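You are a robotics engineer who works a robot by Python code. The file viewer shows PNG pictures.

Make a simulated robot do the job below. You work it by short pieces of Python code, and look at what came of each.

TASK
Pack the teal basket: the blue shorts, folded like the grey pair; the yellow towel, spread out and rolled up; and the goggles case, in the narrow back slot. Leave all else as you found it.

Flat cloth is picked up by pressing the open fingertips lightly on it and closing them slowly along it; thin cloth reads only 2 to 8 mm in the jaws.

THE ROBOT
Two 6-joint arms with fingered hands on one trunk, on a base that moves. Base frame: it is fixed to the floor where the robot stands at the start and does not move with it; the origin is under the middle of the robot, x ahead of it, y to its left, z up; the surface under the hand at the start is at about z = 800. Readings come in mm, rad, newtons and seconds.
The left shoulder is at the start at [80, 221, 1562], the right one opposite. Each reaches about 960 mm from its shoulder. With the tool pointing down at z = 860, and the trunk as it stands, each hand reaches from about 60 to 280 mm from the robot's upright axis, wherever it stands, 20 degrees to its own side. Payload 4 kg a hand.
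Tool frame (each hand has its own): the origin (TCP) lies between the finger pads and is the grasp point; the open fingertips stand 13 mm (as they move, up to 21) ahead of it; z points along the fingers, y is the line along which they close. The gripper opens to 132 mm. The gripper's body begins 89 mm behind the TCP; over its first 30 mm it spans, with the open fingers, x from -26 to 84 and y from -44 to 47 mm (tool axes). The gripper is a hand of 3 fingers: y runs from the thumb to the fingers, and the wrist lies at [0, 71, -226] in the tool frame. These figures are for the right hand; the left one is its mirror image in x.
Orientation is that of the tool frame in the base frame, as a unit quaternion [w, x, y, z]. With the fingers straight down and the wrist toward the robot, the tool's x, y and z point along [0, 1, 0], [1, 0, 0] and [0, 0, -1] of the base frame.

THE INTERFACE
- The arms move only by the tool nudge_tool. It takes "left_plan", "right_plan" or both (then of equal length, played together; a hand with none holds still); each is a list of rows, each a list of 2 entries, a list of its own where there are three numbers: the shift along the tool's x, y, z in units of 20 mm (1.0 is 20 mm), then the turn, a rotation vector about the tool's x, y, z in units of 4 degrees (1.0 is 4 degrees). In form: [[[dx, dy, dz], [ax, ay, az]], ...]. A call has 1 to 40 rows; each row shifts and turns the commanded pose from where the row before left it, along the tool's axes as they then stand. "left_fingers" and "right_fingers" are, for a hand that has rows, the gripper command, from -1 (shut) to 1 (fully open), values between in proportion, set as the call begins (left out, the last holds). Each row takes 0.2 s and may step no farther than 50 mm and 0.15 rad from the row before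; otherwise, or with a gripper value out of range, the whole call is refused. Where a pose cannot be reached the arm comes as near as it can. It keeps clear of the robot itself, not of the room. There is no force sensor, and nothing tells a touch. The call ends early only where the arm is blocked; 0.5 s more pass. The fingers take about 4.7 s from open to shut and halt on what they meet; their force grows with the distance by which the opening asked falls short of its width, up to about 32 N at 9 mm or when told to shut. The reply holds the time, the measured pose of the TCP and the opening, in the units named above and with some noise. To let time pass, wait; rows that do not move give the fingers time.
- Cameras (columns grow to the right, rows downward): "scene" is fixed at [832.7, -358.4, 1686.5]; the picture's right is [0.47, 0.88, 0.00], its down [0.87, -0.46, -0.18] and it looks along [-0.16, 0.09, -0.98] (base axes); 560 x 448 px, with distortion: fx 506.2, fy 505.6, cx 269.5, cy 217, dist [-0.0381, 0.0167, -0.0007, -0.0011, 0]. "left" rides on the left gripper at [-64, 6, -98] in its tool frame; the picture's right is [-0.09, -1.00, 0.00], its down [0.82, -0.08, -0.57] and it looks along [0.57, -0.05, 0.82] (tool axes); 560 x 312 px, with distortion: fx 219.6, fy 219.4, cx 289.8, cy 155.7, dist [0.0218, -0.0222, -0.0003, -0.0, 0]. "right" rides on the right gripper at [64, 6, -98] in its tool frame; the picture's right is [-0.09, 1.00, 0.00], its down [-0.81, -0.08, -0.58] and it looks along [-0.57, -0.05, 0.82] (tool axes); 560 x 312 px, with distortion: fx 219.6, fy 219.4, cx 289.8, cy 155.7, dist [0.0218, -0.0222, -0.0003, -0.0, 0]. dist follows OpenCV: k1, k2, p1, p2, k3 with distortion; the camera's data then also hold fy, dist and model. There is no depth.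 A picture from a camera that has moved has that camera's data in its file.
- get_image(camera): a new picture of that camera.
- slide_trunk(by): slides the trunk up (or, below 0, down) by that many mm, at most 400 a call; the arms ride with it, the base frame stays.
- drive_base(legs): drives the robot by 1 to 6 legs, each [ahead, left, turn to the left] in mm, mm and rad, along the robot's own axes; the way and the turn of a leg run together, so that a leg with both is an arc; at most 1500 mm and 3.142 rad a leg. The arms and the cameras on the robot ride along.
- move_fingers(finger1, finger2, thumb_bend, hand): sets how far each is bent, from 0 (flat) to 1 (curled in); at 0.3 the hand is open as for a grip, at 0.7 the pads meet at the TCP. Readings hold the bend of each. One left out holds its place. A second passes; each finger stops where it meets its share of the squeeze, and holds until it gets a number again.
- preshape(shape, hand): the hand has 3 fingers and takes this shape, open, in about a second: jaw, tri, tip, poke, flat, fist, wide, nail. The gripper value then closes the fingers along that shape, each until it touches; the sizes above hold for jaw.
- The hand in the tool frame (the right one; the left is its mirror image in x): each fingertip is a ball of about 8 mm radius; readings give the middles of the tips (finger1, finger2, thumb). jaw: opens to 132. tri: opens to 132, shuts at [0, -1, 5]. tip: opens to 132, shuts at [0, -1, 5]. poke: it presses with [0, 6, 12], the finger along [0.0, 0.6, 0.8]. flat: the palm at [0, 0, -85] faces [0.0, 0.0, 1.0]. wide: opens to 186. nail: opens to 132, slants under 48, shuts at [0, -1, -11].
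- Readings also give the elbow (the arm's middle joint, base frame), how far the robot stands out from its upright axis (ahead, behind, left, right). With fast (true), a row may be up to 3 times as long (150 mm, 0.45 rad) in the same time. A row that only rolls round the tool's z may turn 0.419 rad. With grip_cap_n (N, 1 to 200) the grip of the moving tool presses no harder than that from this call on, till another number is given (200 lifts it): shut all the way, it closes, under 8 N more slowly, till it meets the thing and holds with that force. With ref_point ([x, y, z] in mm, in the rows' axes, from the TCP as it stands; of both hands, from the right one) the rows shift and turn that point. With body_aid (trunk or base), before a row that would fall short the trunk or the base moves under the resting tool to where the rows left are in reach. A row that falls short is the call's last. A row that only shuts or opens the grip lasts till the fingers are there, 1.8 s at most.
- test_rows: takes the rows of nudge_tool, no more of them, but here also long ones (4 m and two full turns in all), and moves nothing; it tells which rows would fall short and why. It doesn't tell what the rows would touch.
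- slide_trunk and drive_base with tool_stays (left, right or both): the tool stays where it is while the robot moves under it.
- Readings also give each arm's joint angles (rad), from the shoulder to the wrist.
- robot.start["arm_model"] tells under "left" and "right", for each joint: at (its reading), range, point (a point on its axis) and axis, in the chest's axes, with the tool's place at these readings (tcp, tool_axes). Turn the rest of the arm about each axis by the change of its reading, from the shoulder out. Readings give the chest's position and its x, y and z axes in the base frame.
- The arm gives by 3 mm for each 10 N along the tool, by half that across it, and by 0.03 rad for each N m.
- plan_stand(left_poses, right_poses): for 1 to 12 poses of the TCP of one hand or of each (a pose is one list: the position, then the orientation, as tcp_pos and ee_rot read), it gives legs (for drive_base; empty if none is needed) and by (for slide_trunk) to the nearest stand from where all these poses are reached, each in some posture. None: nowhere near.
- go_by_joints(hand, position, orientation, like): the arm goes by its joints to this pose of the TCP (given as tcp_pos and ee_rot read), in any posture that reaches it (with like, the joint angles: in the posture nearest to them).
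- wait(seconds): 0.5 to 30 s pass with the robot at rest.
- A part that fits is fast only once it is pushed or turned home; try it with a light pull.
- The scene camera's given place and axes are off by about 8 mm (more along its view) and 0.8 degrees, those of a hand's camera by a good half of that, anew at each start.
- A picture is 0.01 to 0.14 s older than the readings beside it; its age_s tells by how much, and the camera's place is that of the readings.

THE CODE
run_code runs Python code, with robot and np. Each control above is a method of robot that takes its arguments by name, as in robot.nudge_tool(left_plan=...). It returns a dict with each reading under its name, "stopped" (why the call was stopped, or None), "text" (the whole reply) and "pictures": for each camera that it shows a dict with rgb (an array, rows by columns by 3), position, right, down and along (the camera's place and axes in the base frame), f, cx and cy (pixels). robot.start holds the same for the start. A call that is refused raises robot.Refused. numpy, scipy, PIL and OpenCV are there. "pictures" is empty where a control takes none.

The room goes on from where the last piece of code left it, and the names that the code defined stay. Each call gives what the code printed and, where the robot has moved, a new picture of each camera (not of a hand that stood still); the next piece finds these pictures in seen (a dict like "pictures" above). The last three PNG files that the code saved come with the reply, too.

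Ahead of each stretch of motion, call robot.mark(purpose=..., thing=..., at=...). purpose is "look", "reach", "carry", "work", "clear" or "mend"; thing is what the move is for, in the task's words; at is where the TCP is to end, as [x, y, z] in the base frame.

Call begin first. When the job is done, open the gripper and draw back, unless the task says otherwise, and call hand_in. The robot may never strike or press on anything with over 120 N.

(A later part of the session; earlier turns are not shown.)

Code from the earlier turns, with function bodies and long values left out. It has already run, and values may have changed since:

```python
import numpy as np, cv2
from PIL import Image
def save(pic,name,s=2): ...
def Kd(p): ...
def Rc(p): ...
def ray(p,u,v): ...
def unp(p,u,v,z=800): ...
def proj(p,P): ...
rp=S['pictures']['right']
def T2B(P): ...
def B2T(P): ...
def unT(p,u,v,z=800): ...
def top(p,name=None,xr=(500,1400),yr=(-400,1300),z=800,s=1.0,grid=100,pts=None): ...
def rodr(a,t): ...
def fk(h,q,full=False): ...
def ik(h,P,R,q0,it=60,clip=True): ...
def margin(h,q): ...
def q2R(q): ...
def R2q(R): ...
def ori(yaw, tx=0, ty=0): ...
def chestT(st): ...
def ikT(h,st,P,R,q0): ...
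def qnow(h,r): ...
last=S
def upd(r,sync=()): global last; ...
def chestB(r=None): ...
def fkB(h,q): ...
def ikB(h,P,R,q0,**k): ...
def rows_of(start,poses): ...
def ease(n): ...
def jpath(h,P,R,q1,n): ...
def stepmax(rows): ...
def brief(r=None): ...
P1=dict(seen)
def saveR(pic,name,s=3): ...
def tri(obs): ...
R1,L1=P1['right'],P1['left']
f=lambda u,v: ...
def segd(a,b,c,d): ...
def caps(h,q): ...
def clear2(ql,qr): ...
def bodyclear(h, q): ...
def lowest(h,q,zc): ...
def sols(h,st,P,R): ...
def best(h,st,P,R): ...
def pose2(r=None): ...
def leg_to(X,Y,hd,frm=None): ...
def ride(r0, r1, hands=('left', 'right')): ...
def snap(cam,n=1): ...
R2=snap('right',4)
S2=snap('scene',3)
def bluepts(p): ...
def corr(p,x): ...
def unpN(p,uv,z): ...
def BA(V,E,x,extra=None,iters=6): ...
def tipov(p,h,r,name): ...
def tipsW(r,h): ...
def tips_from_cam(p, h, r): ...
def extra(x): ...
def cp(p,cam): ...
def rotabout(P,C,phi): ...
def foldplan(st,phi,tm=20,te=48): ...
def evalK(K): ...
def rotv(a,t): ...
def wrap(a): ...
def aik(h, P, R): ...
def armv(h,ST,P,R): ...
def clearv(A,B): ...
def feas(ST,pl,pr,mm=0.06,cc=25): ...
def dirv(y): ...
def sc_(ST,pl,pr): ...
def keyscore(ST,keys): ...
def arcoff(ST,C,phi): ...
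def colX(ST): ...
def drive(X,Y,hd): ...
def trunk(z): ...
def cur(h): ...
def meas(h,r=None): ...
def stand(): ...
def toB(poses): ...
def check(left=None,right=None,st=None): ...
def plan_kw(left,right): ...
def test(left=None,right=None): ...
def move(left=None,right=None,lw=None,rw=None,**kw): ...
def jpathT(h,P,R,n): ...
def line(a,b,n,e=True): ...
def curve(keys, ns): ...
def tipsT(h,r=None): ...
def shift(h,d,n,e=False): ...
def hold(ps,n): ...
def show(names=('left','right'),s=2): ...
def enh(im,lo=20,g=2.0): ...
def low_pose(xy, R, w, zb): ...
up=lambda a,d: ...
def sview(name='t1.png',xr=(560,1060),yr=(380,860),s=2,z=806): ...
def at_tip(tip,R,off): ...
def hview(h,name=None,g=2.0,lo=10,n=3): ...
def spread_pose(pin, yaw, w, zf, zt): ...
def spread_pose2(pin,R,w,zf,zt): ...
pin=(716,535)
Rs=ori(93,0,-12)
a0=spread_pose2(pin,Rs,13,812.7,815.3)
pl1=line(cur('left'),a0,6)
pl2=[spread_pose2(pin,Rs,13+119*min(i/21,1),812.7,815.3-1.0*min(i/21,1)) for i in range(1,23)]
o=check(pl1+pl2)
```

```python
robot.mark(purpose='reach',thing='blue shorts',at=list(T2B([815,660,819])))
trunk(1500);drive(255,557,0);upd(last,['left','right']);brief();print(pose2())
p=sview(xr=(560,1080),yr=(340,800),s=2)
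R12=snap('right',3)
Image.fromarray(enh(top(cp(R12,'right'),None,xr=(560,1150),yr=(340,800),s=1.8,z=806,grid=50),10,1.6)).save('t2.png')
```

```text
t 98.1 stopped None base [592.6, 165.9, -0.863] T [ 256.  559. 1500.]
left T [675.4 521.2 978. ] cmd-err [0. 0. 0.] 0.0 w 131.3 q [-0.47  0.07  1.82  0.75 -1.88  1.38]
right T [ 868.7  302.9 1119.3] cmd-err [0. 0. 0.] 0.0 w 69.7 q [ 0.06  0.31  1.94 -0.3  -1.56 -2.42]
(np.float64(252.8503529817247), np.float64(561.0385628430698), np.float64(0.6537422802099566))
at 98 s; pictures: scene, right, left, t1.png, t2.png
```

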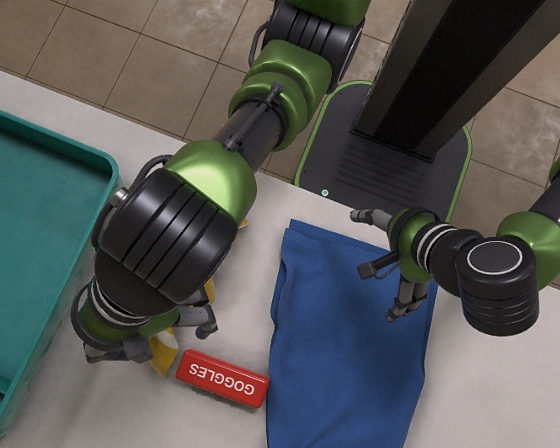

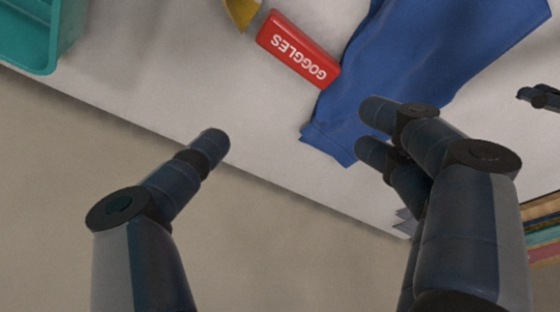

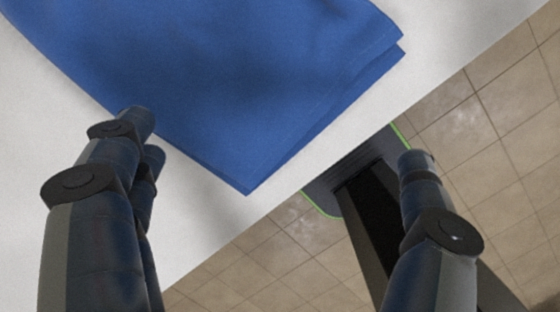

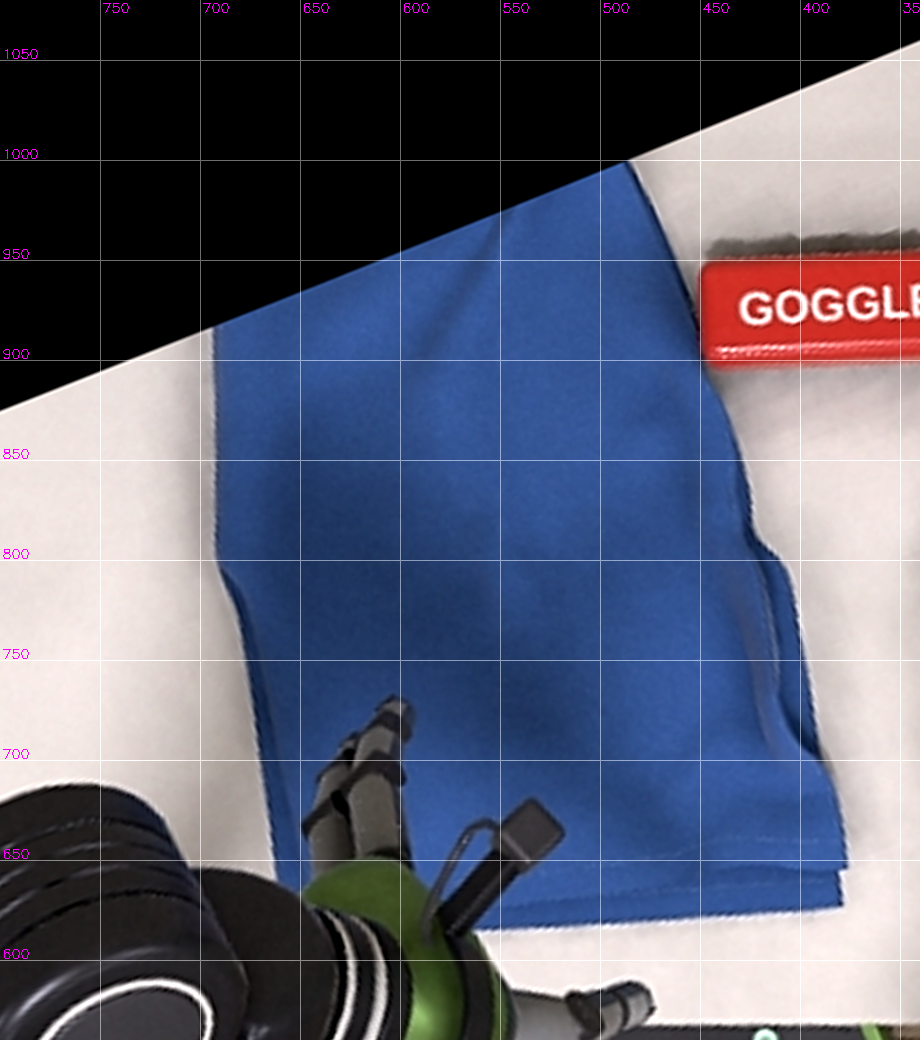

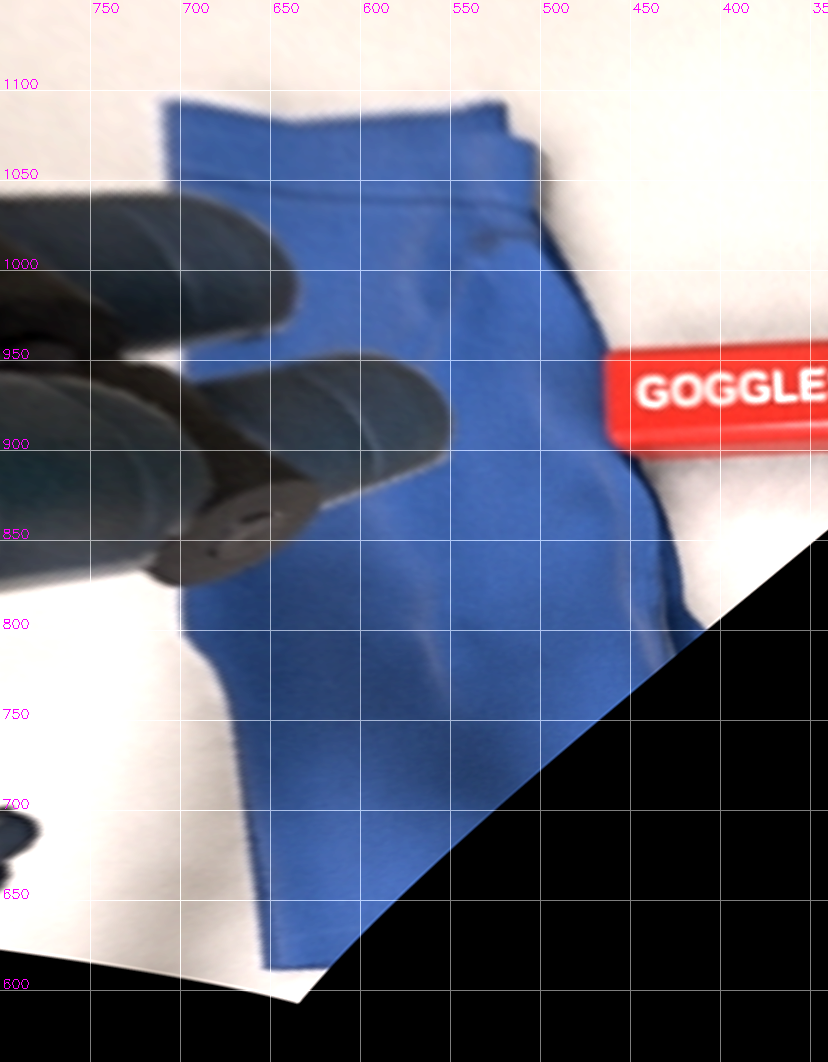

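```python
gl=(np.array([824,660,865.]),ori(184));gr=(np.array([834,455,865.]),ori(178))
n=36
pl=jpathT('left',*gl,n);pr=jpathT('right',*gr,n)
o=check(pl,pr);print(np.array([p for p,_ in pl])[::4].round());print(clearv(o['left'],o['right']).round())
print([int(min((p+R@np.array(v))[2] for v in([0,80,5],[0,-80,5],[-84,0,-98]))) for p,R in pl])
test(pl,pr)
```

```text
36 rows arms clear 26@35 | left margin 0.15@0 body 73 low 1028 dq 0.14 step [15.7, 0.148] | right margin 0.25@35 body 106 low 1028 dq 0.02 step [10.6, 0.028]
[[684. 519. 977.]
 [727. 510. 975.]
 [773. 499. 979.]
 [807. 488. 986.]
 [819. 482. 983.]
 [813. 491. 959.]
 [805. 524. 922.]
 [805. 575. 888.]
 [815. 629. 869.]]
[149. 149. 148. 146. 144. 142. 138. 134. 130. 125. 111.  98.  85.  74.
  64.  55.  47.  42.  38.  35.  35.  35.  37.  41.  45.  49.  45.  42.
  38.  36.  33.  31.  30.  28.  27.  27.]
[968, 965, 962, 958, 954, 950, 946, 943, 939, 935, 932, 928, 924, 921, 917, 913, 909, 905, 901, 896, 892, 887, 883, 878, 875, 871, 868, 865, 863, 861, 860, 859, 859, 859, 859, 859]
every row is in reach
at 98 s; pictures: scene
```

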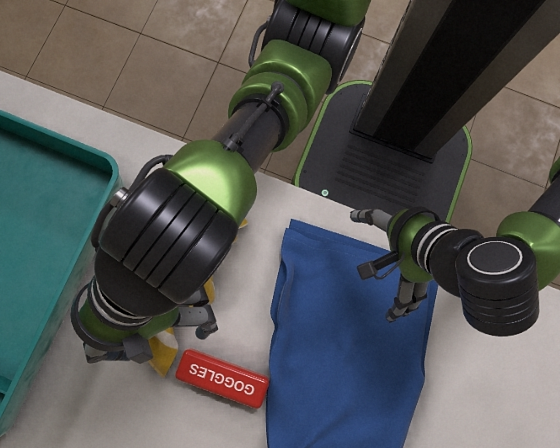

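```python
robot.mark(purpose='reach',thing='blue shorts',at=list(T2B([824,660,816])))
pl=jpathT('left',*gl,37);pr=[cur('right')]*17+jpathT('right',*gr,20)
o=check(pl,pr);print(clearv(o['left'],o['right']).round())
move(pl,pr,lw=56,rw=56);brief()
L13=snap('left',3);R13=snap('right',3)
a=top(cp(L13,'left'),None,xr=(720,940),yr=(560,760),z=806,s=3,grid=50,pts=tipsT('left'))
b=top(cp(R13,'right'),None,xr=(720,940),yr=(370,570),z=806,s=3,grid=50,pts=tipsT('right'))
Image.fromarray(enh(np.hstack([a,b]),10,1.6)).save('t1.png')
```

```text
37 rows arms clear 26@36 | left margin 0.15@0 body 73 low 1028 dq 0.14 step [15.3, 0.144] | right margin 0.25@36 body 106 low 1028 dq 0.04 step [19.1, 0.05]
[151. 153. 154. 155. 156. 157. 158. 160. 161. 163. 165. 167. 162. 158.
 155. 154. 154. 149. 144. 139. 135. 131. 127. 124. 122. 119. 109.  97.
  85.  74.  63.  54.  45.  39.  33.  29.  27.]
t 106.7 stopped None base [592.8, 166.0, -0.863] T [ 257.  562. 1500.]
left T [824.2 661.2 865.1] cmd-err [0.2 1.2 0.1] 0.4 w 55.5 q [-0.3   0.16  1.4  -0.29 -0.91 -2.68]
right T [834.7 457.2 865.5] cmd-err [0.7 2.2 0.5] 0.2 w 56.0 q [-0.26  0.17  1.38 -0.25 -0.89 -2.74]
at 107 s; pictures: scene, right, left, t1.png
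```

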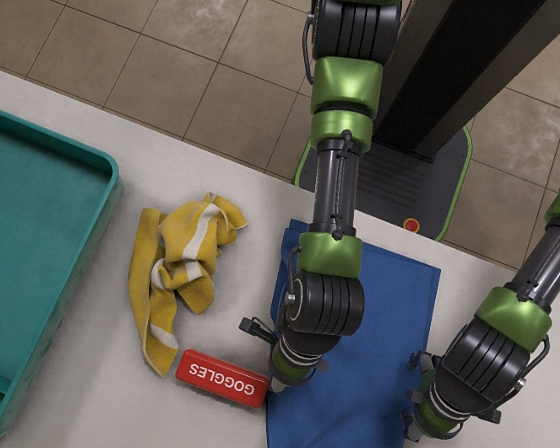

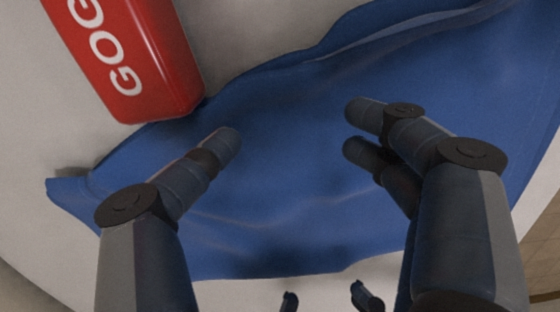

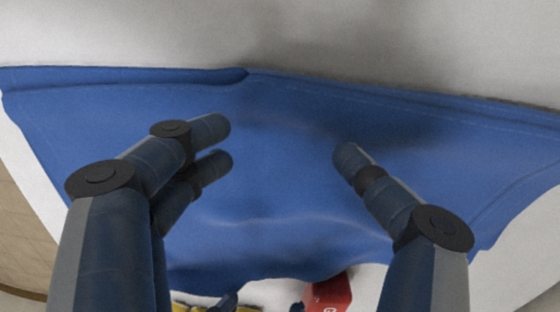

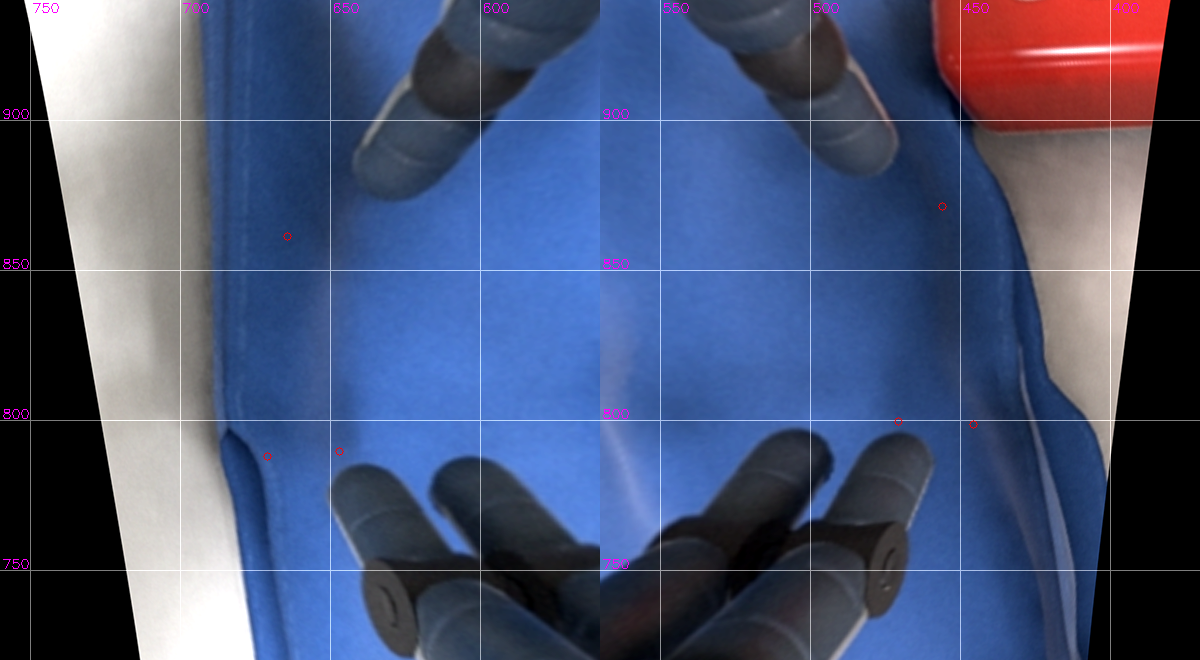

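```python
upd(last,['left','right'])
pl=line(cur('left'),([825,655,815.3],ori(184)),5);pr=line(cur('right'),([833,457,815.3],ori(178)),5)
check(pl,pr);move(pl,pr);brief()
pl=[cur('left')]*12;pr=[cur('right')]*12
move(pl,pr,lw=0,rw=0);brief()
for h in('left','right'): print(last[h+'_fingertips'])
hview('left',g=1.7);hview('right',g=1.9);
```

```text
5 rows arms clear 21@4 | left margin 0.34@0 body 105 low 978 dq 0.05 step [12.4, 0.002] | right margin 0.26@0 body 107 low 978 dq 0.05 step [12.5, 0.001]
t 108.3 stopped None base [592.8, 166.0, -0.863] T [ 255.  562. 1500.]
left T [825.1 655.5 818. ] cmd-err [0.1 0.5 2.7] 0.3 w 55.9 q [-0.31  0.2   1.2  -0.36 -0.77 -2.59]
right T [833.2 456.9 818.2] cmd-err [ 0.2 -0.1  2.9] 0.3 w 56.2 q [-0.26  0.2   1.2  -0.29 -0.74 -2.69]
t 111.3 stopped None base [592.8, 166.0, -0.863] T [ 256.  561. 1500.]
left T [825.1 654.8 817. ] cmd-err [ 0.1 -0.2  1.7] 0.4 w 12.9 q [-0.32  0.2   1.2  -0.36 -0.77 -2.59]
right T [834.1 457.1 817.1] cmd-err [1.1 0.1 1.8] 0.3 w 12.3 q [-0.26  0.2   1.2  -0.29 -0.74 -2.69]
[[-12.0, 10.5, 4.2], [12.3, 12.0, 3.3], [-0.1, -9.3, 0.1]]
[[12.1, 20.2, 3.0], [-12.4, 20.7, 3.4], [0.5, 3.5, -0.9]]
at 111 s; pictures: scene, right, left, l.png, r.png
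```

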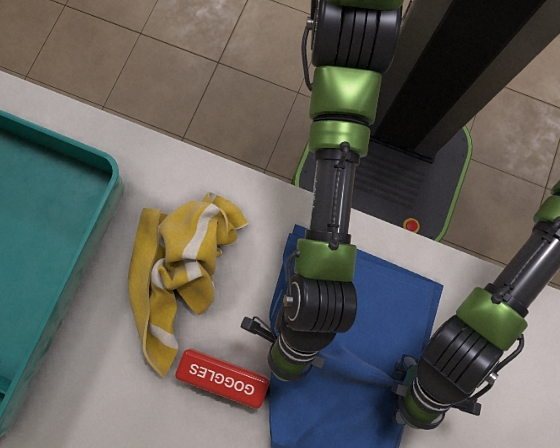

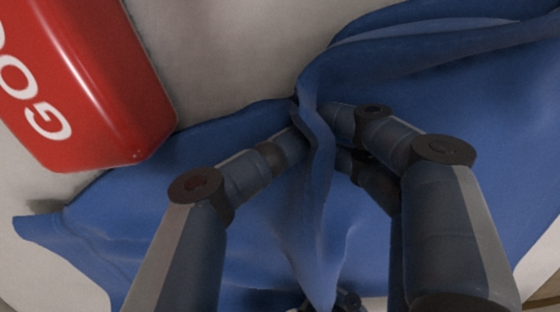

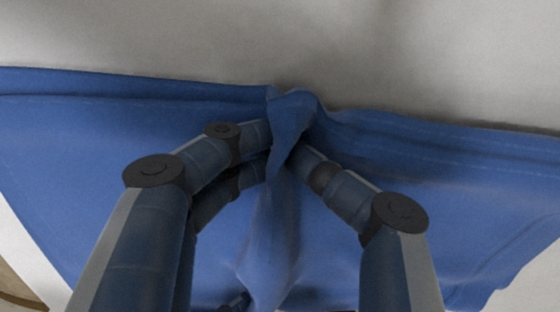

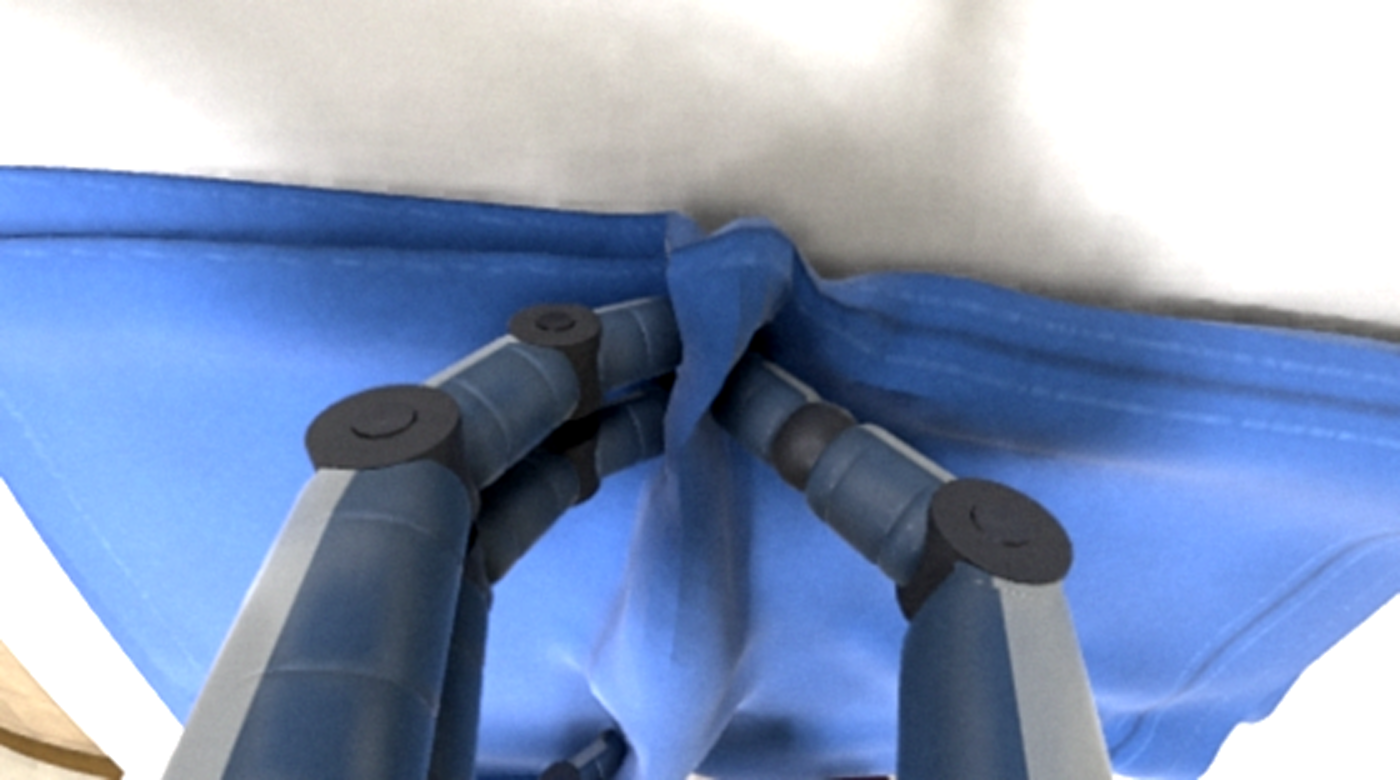

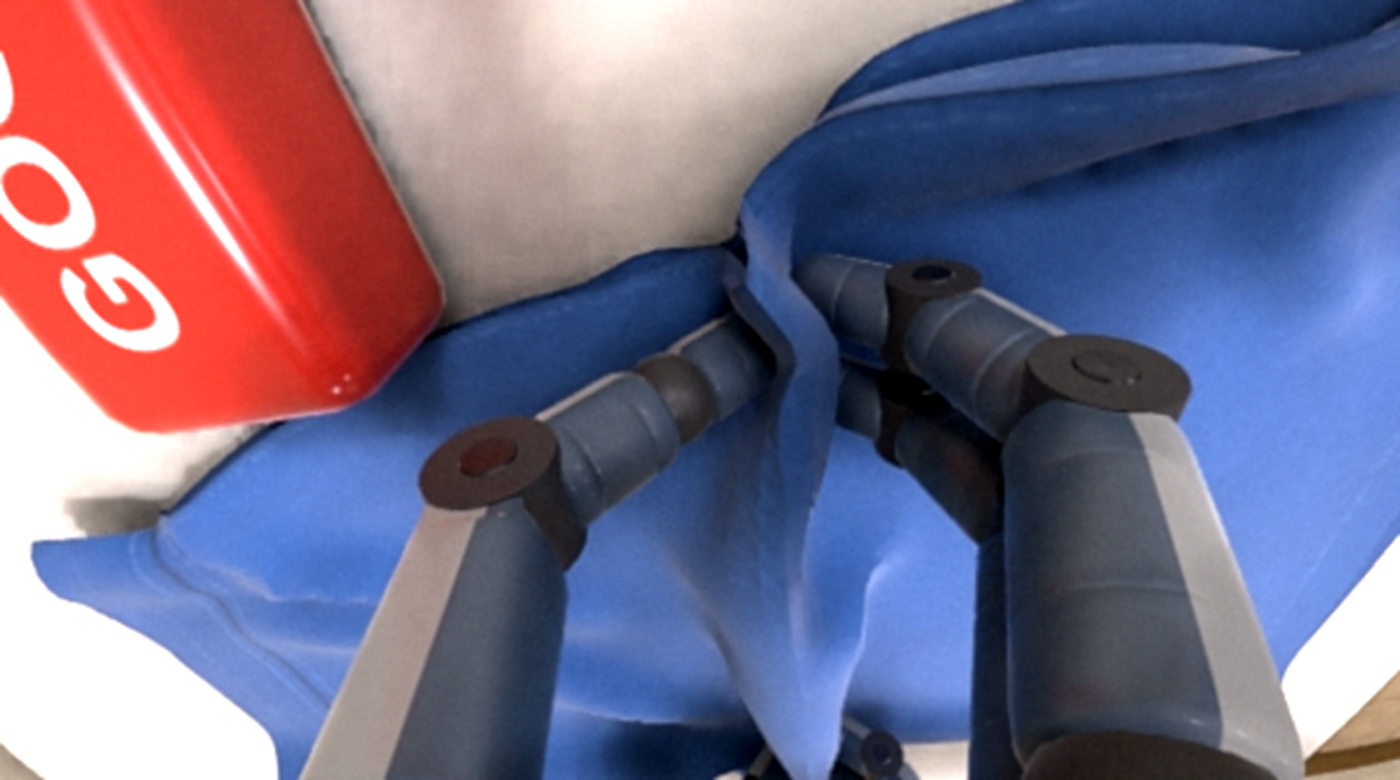

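```python
robot.mark(purpose='work',thing='blue shorts',at=list(T2B([825,655,1200])))
pl=line(cur('left'),([826,657,930],ori(184)),10);pr=line(cur('right'),([838,457,930],ori(178)),10)
check(pl,pr);move(pl,pr);brief()
hview('left',g=1.7);hview('right',g=1.9);
```

```text
10 rows arms clear 20@6 | left margin 0.28@9 body 103 low 986 dq 0.05 step [14.2, 0.0] | right margin 0.20@9 body 106 low 986 dq 0.05 step [14.2, 0.0]
t 114.0 stopped None base [592.8, 166.0, -0.863] T [ 257.  562. 1500.]
left T [826.1 657.  929.4] cmd-err [ 0.1 -0.  -0.6] 0.5 w 12.5 q [-0.31  0.16  1.58 -0.27 -1.09 -2.73]
right T [837.5 456.1 930.3] cmd-err [-0.5 -0.9  0.3] 0.2 w 10.4 q [-0.26  0.17  1.57 -0.22 -1.07 -2.8 ]
at 114 s; pictures: scene, right, left, l.png, r.png
```

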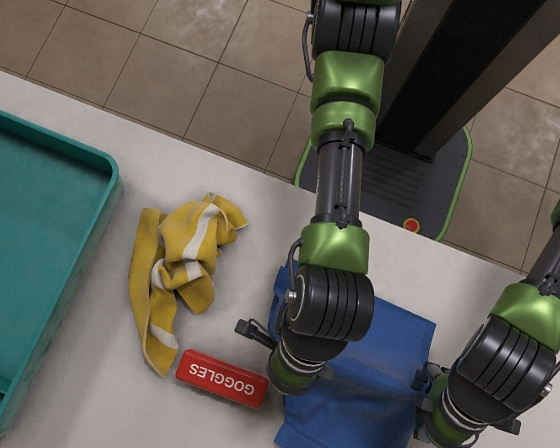

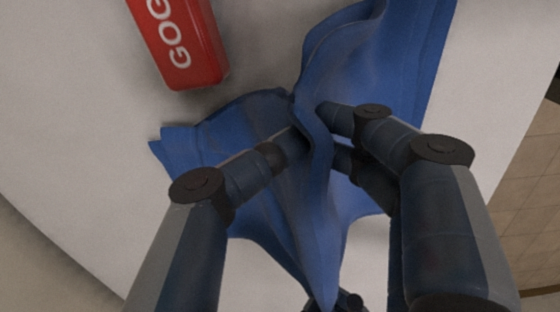

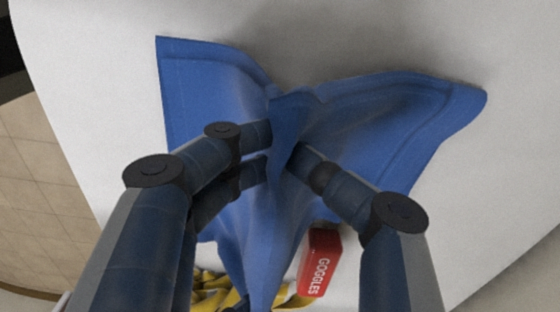

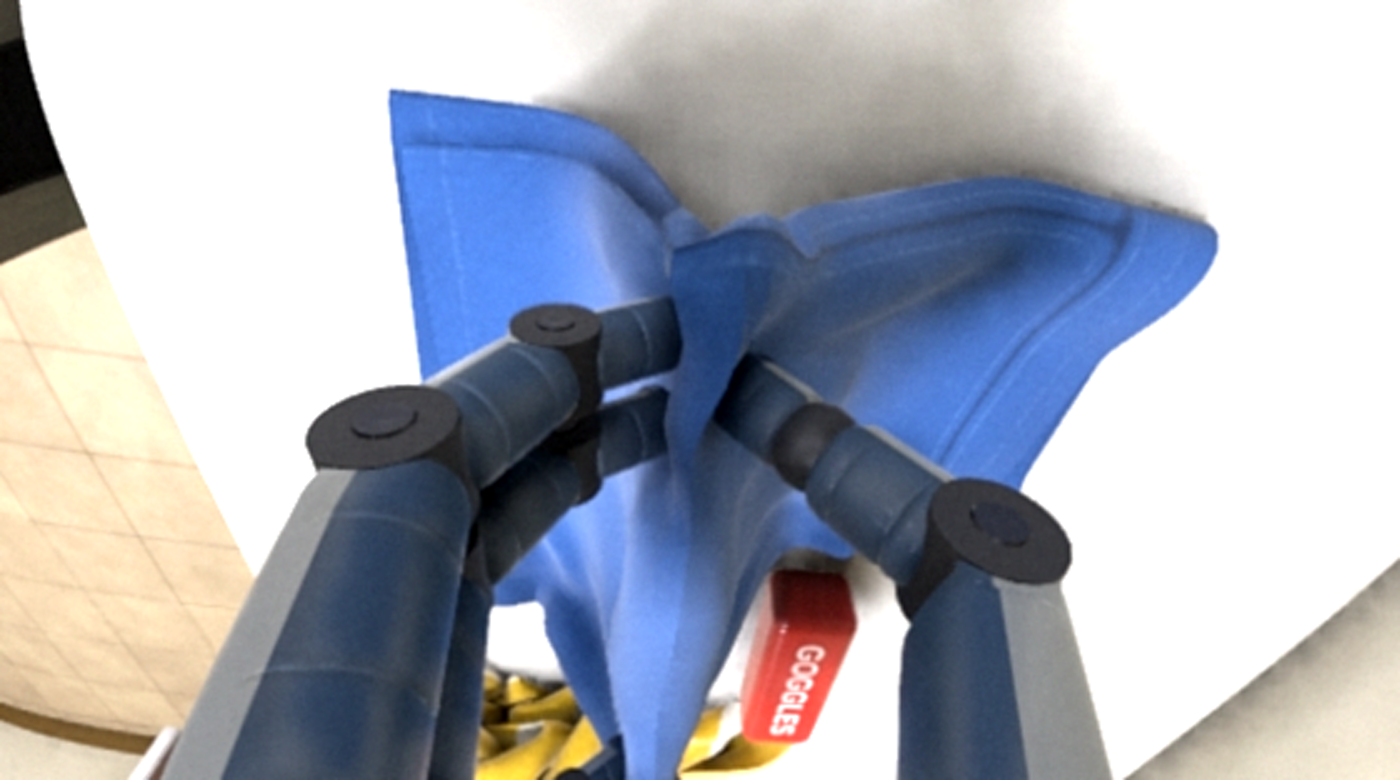

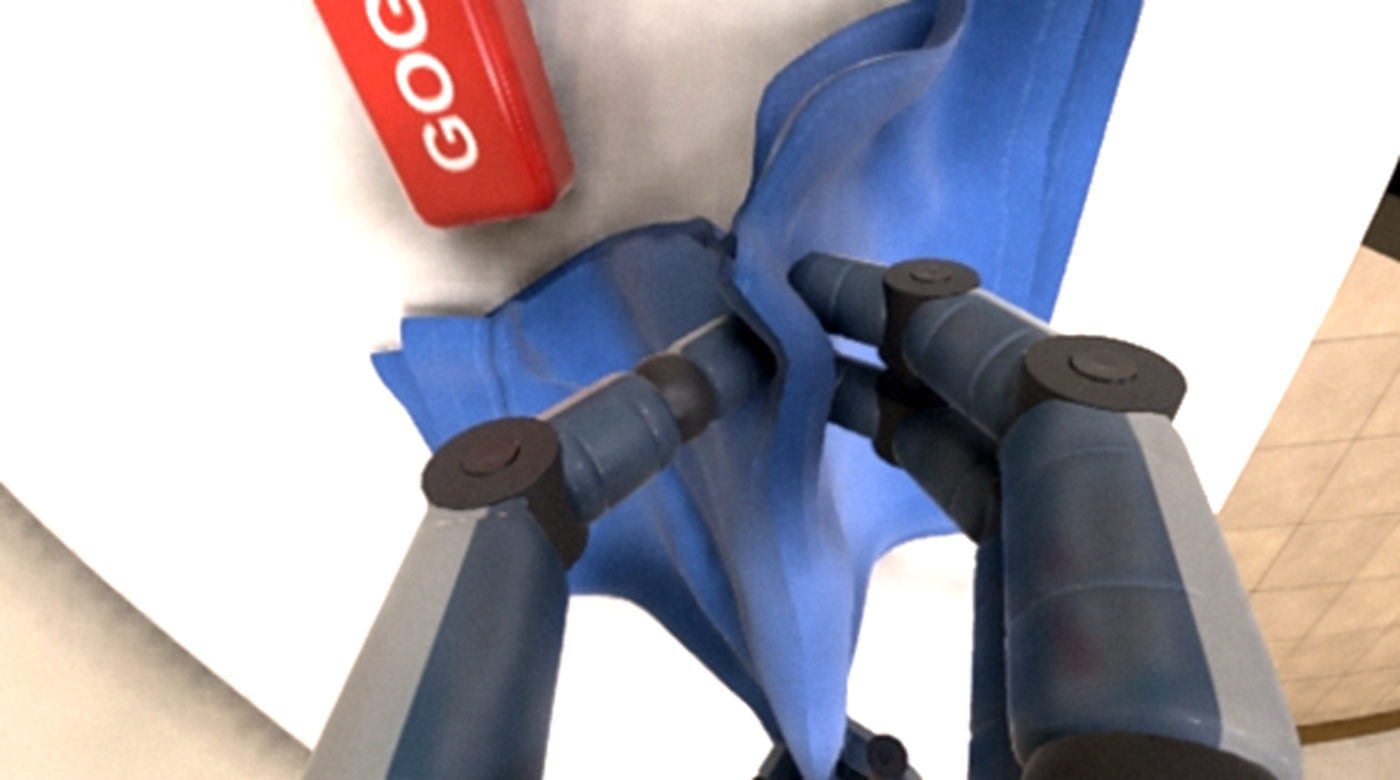

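```python
robot.mark(purpose='carry',thing='blue shorts',at=list(T2B([960,10,1200])))
pl=curve([cur('left'),([830,657,1090],ori(184)),([940,657,1200],ori(184))],[11,11]);pr=curve([cur('right'),([842,457,1090],ori(178)),([952,457,1200],ori(178))],[11,11])
o=check(pl,pr);move(pl,pr);brief()
hview('left',g=1.7);hview('right',g=1.9);
```

```text
22 rows arms clear 18@21 | left margin 0.10@21 body 104 low 1074 dq 0.06 step [16.8, 0.0] | right margin 0.05@21 body 108 low 1076 dq 0.06 step [16.8, 0.0]
t 119.7 stopped None base [592.8, 166.0, -0.863] T [ 259.  562. 1500.]
left T [ 939.   655.8 1199.7] cmd-err [-1.  -1.2 -0.3] 0.5 w 12.5 q [-0.25  0.68  1.61 -0.2  -1.61 -2.91]
right T [ 951.3  455.8 1199.5] cmd-err [-0.7 -1.2 -0.5] 0.2 w 10.4 q [-0.21  0.69  1.59 -0.16 -1.59 -2.96]
at 123 s; pictures: scene, right, left, l.png, r.png
```

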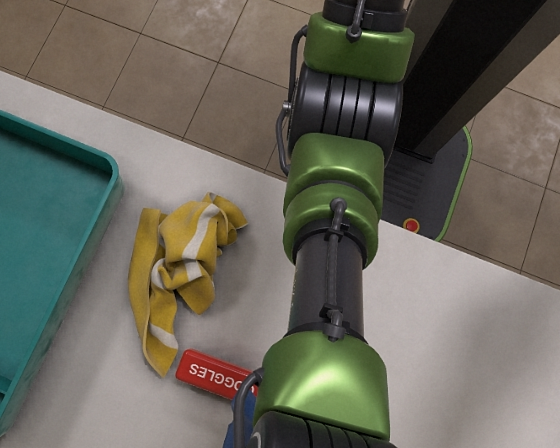

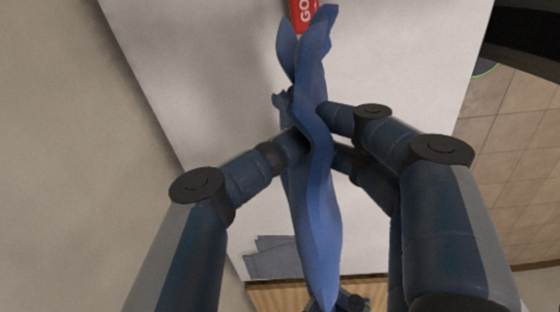

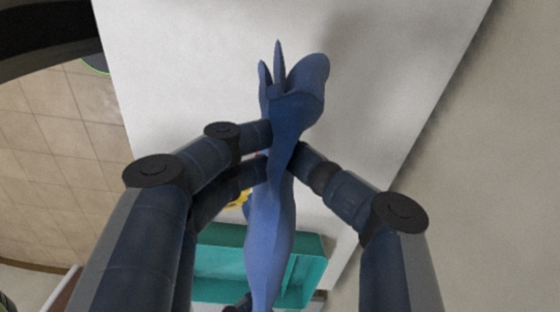

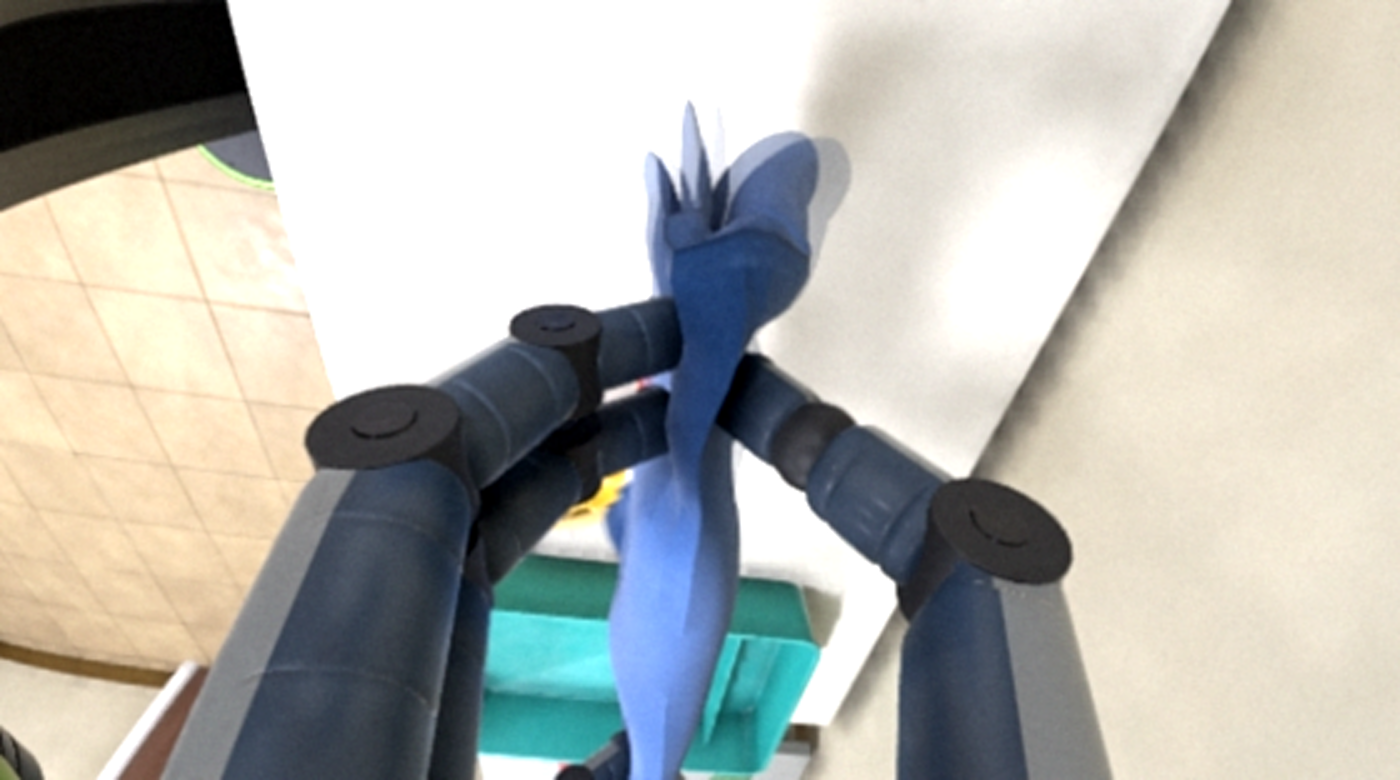

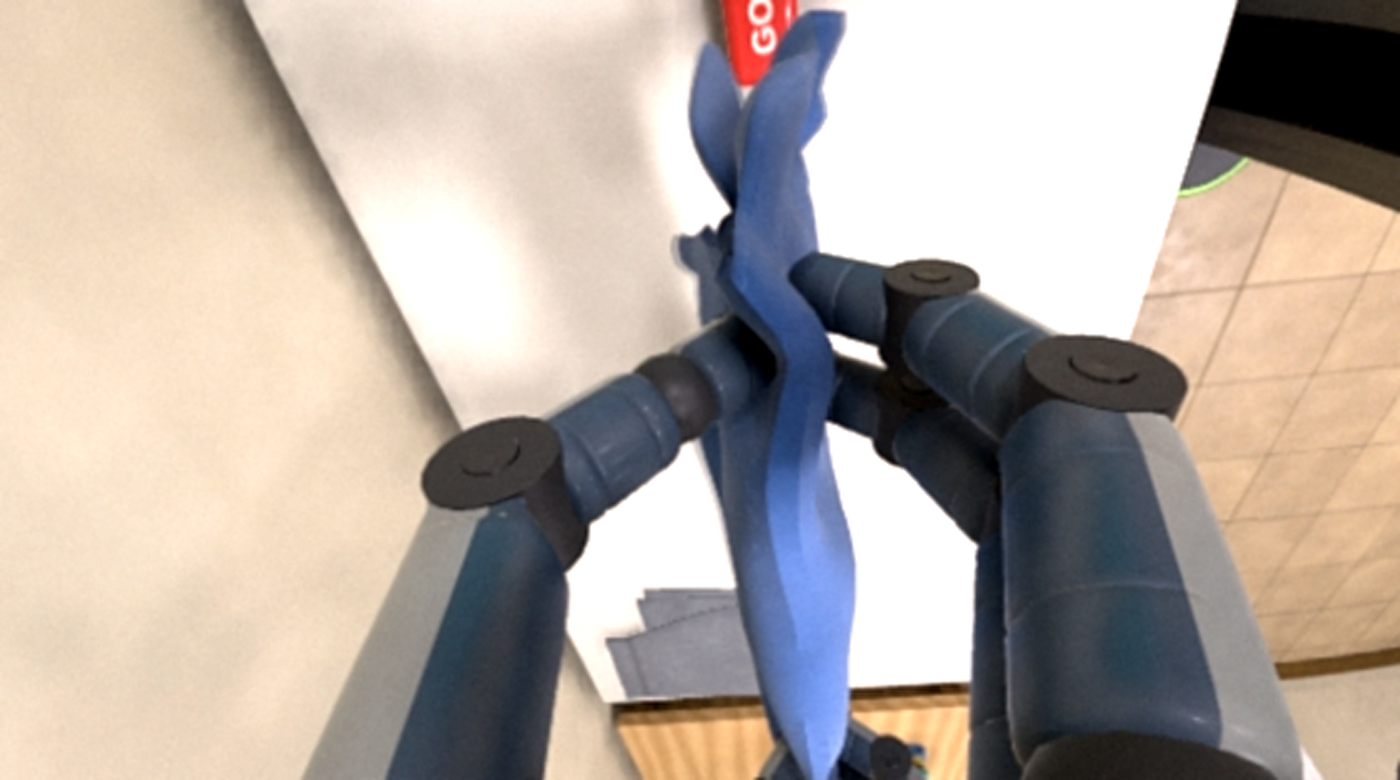

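```python
p=cp(snap('left',2),'left')
for uv in[(76,265),(40,311),(60,311),(82,268),(0,258),(68,272),(327,290),(333,289),(311,297)]:
    print(uv,[unT(p,*uv,z).round().tolist() for z in(0,450,800)])
print(unT(p,200,303,892),unT(p,304,308,892),unT(p,327,258,892))
```

```text
(76, 265) [[-978.0, -1947.0, 0.0], [-316.0, -1022.0, 450.0], [199.0, -303.0, 800.0]]
(40, 311) [[-2143.0, -3525.0, 0.0], [-1078.0, -2054.0, 450.0], [-249.0, -910.0, 800.0]]
(60, 311) [[-1755.0, -3372.0, 0.0], [-824.0, -1954.0, 450.0], [-100.0, -851.0, 800.0]]
(82, 268) [[-932.0, -1999.0, 0.0], [-286.0, -1056.0, 450.0], [216.0, -323.0, 800.0]]
(0, 258) [[-1953.0, -2079.0, 0.0], [-953.0, -1109.0, 450.0], [-176.0, -354.0, 800.0]]
(68, 272) [[-1135.0, -2129.0, 0.0], [-419.0, -1142.0, 450.0], [138.0, -373.0, 800.0]]
(327, 290) [[1859.0, -2049.0, -0.0], [1538.0, -1089.0, 450.0], [1289.0, -343.0, 800.0]]
(333, 289) [[1924.0, -2014.0, 0.0], [1581.0, -1066.0, 450.0], [1314.0, -329.0, 800.0]]
(311, 297) [[1704.0, -2260.0, 0.0], [1437.0, -1227.0, 450.0], [1230.0, -424.0, 800.0]]
[ 736.19226036 -333.51834815  892.        ] [1167.48782233 -315.5777628   892.        ] [1167.67089886   65.05991225  892.        ]
at 123 s; pictures: none, as the robot has not moved
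```

```python
drive(250,-85,0.5);brief();print(pose2())
robot.wait(seconds=1.0)
L14=hview('left',g=1.5,n=1);R14=hview('right',g=1.6,n=1)
```

```text
t 126.7 stopped None base [86.4, -245.7, -0.872] T [ 255.  -90. 1500.]
left T [ 934.5    4.5 1199.7] cmd-err [-1.1 -1.3 -0.1] 0.5 w 12.5 q [-0.25  0.68  1.61 -0.2  -1.61 -2.91]
right T [ 946.9 -195.1 1199.6] cmd-err [-0.8 -1.  -0.4] 0.2 w 10.3 q [-0.21  0.69  1.59 -0.16 -1.59 -2.96]
(np.float64(243.91372596859432), np.float64(-91.32110535970018), np.float64(0.13808026459221526))
at 128 s; pictures: scene, right, left, l.png, r.png
```

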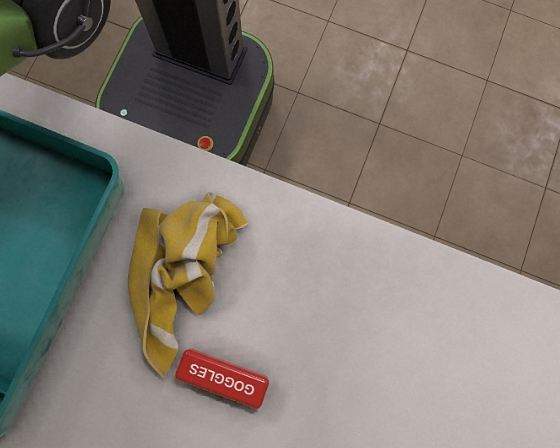

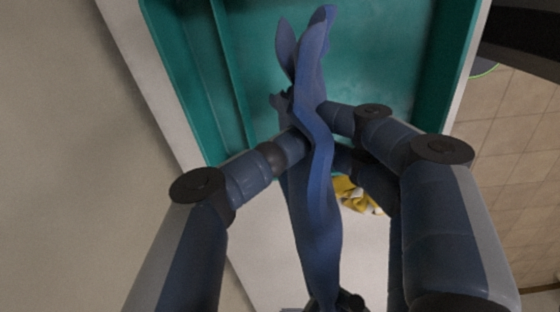

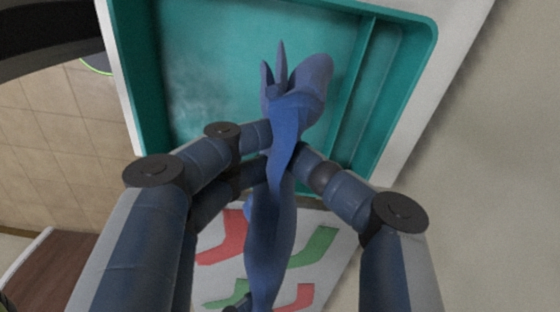

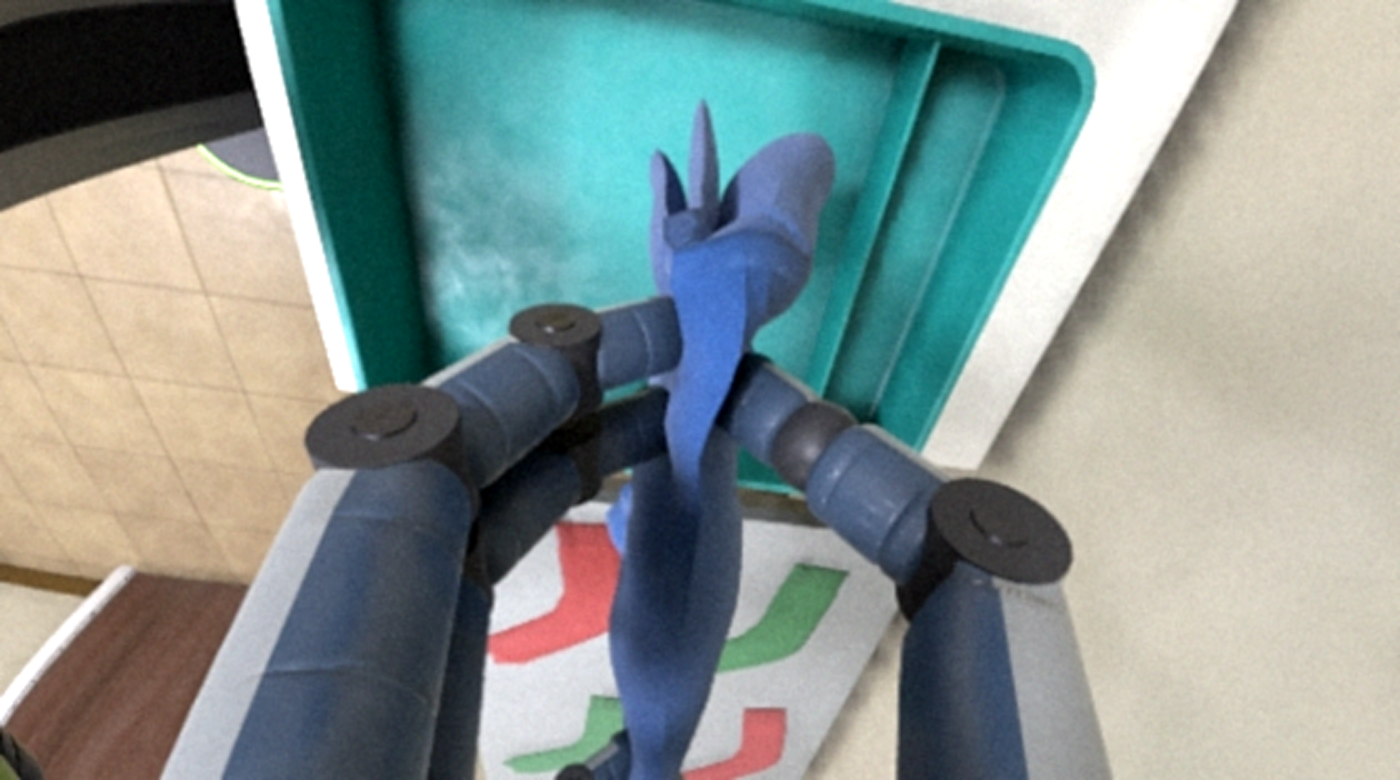

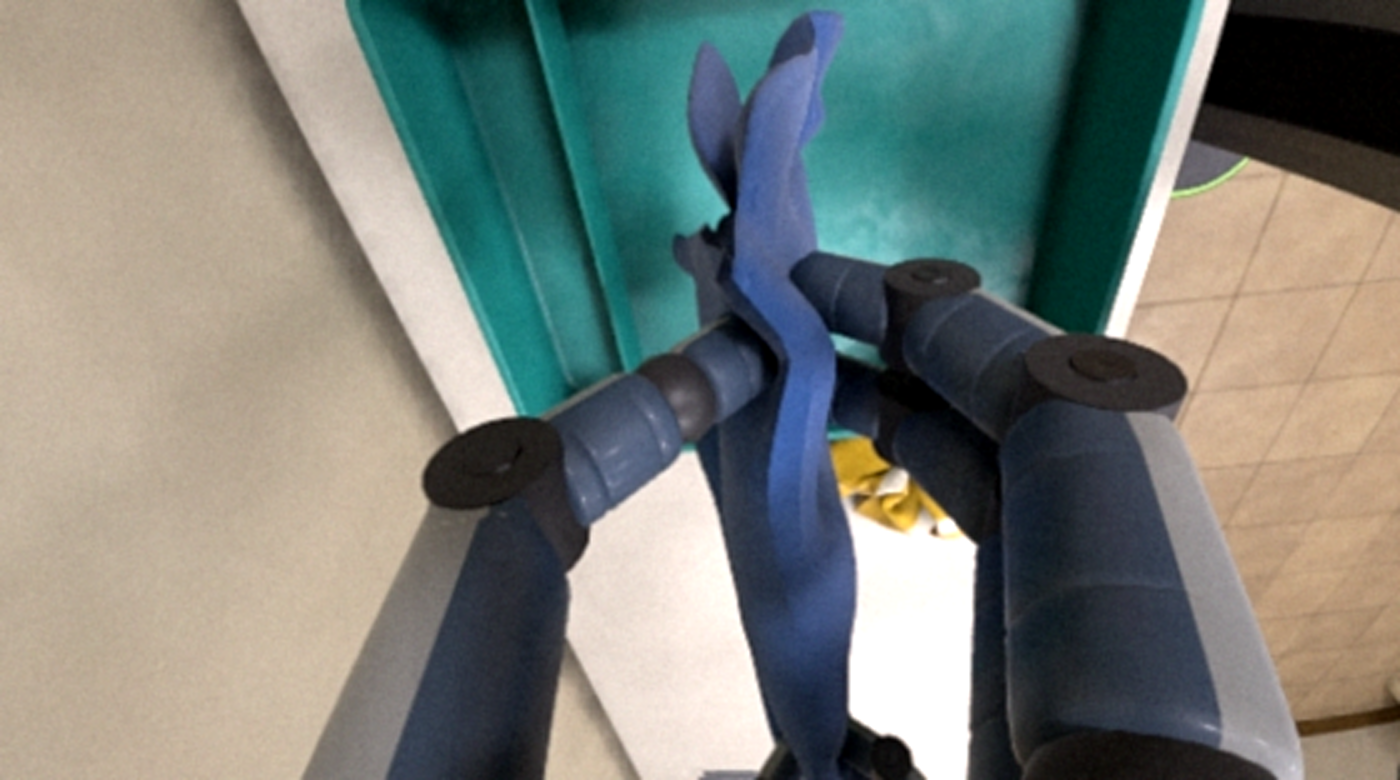

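```python
for z,n in((892,'t1.png'),(804,'t2.png')):
    ims=[enh(top(cp(p,c),None,xr=(620,1250),yr=(-370,130),s=1.4,z=z,grid=50),10,1.6) for p,c in((L14,'left'),(R14,'right'))]
    Image.fromarray(np.hstack(ims)).save(n)
# waist's lower outer corner seen by both cameras
X,e=tri([(cp(L14,'left'),245,208),(cp(R14,'right'),270,97)]);print(B2T(X).round(),e)
```

```text
[ 938. -179. 1087.] [np.float64(22.8), np.float64(32.6)]
at 128 s; pictures: t1.png, t2.png
```

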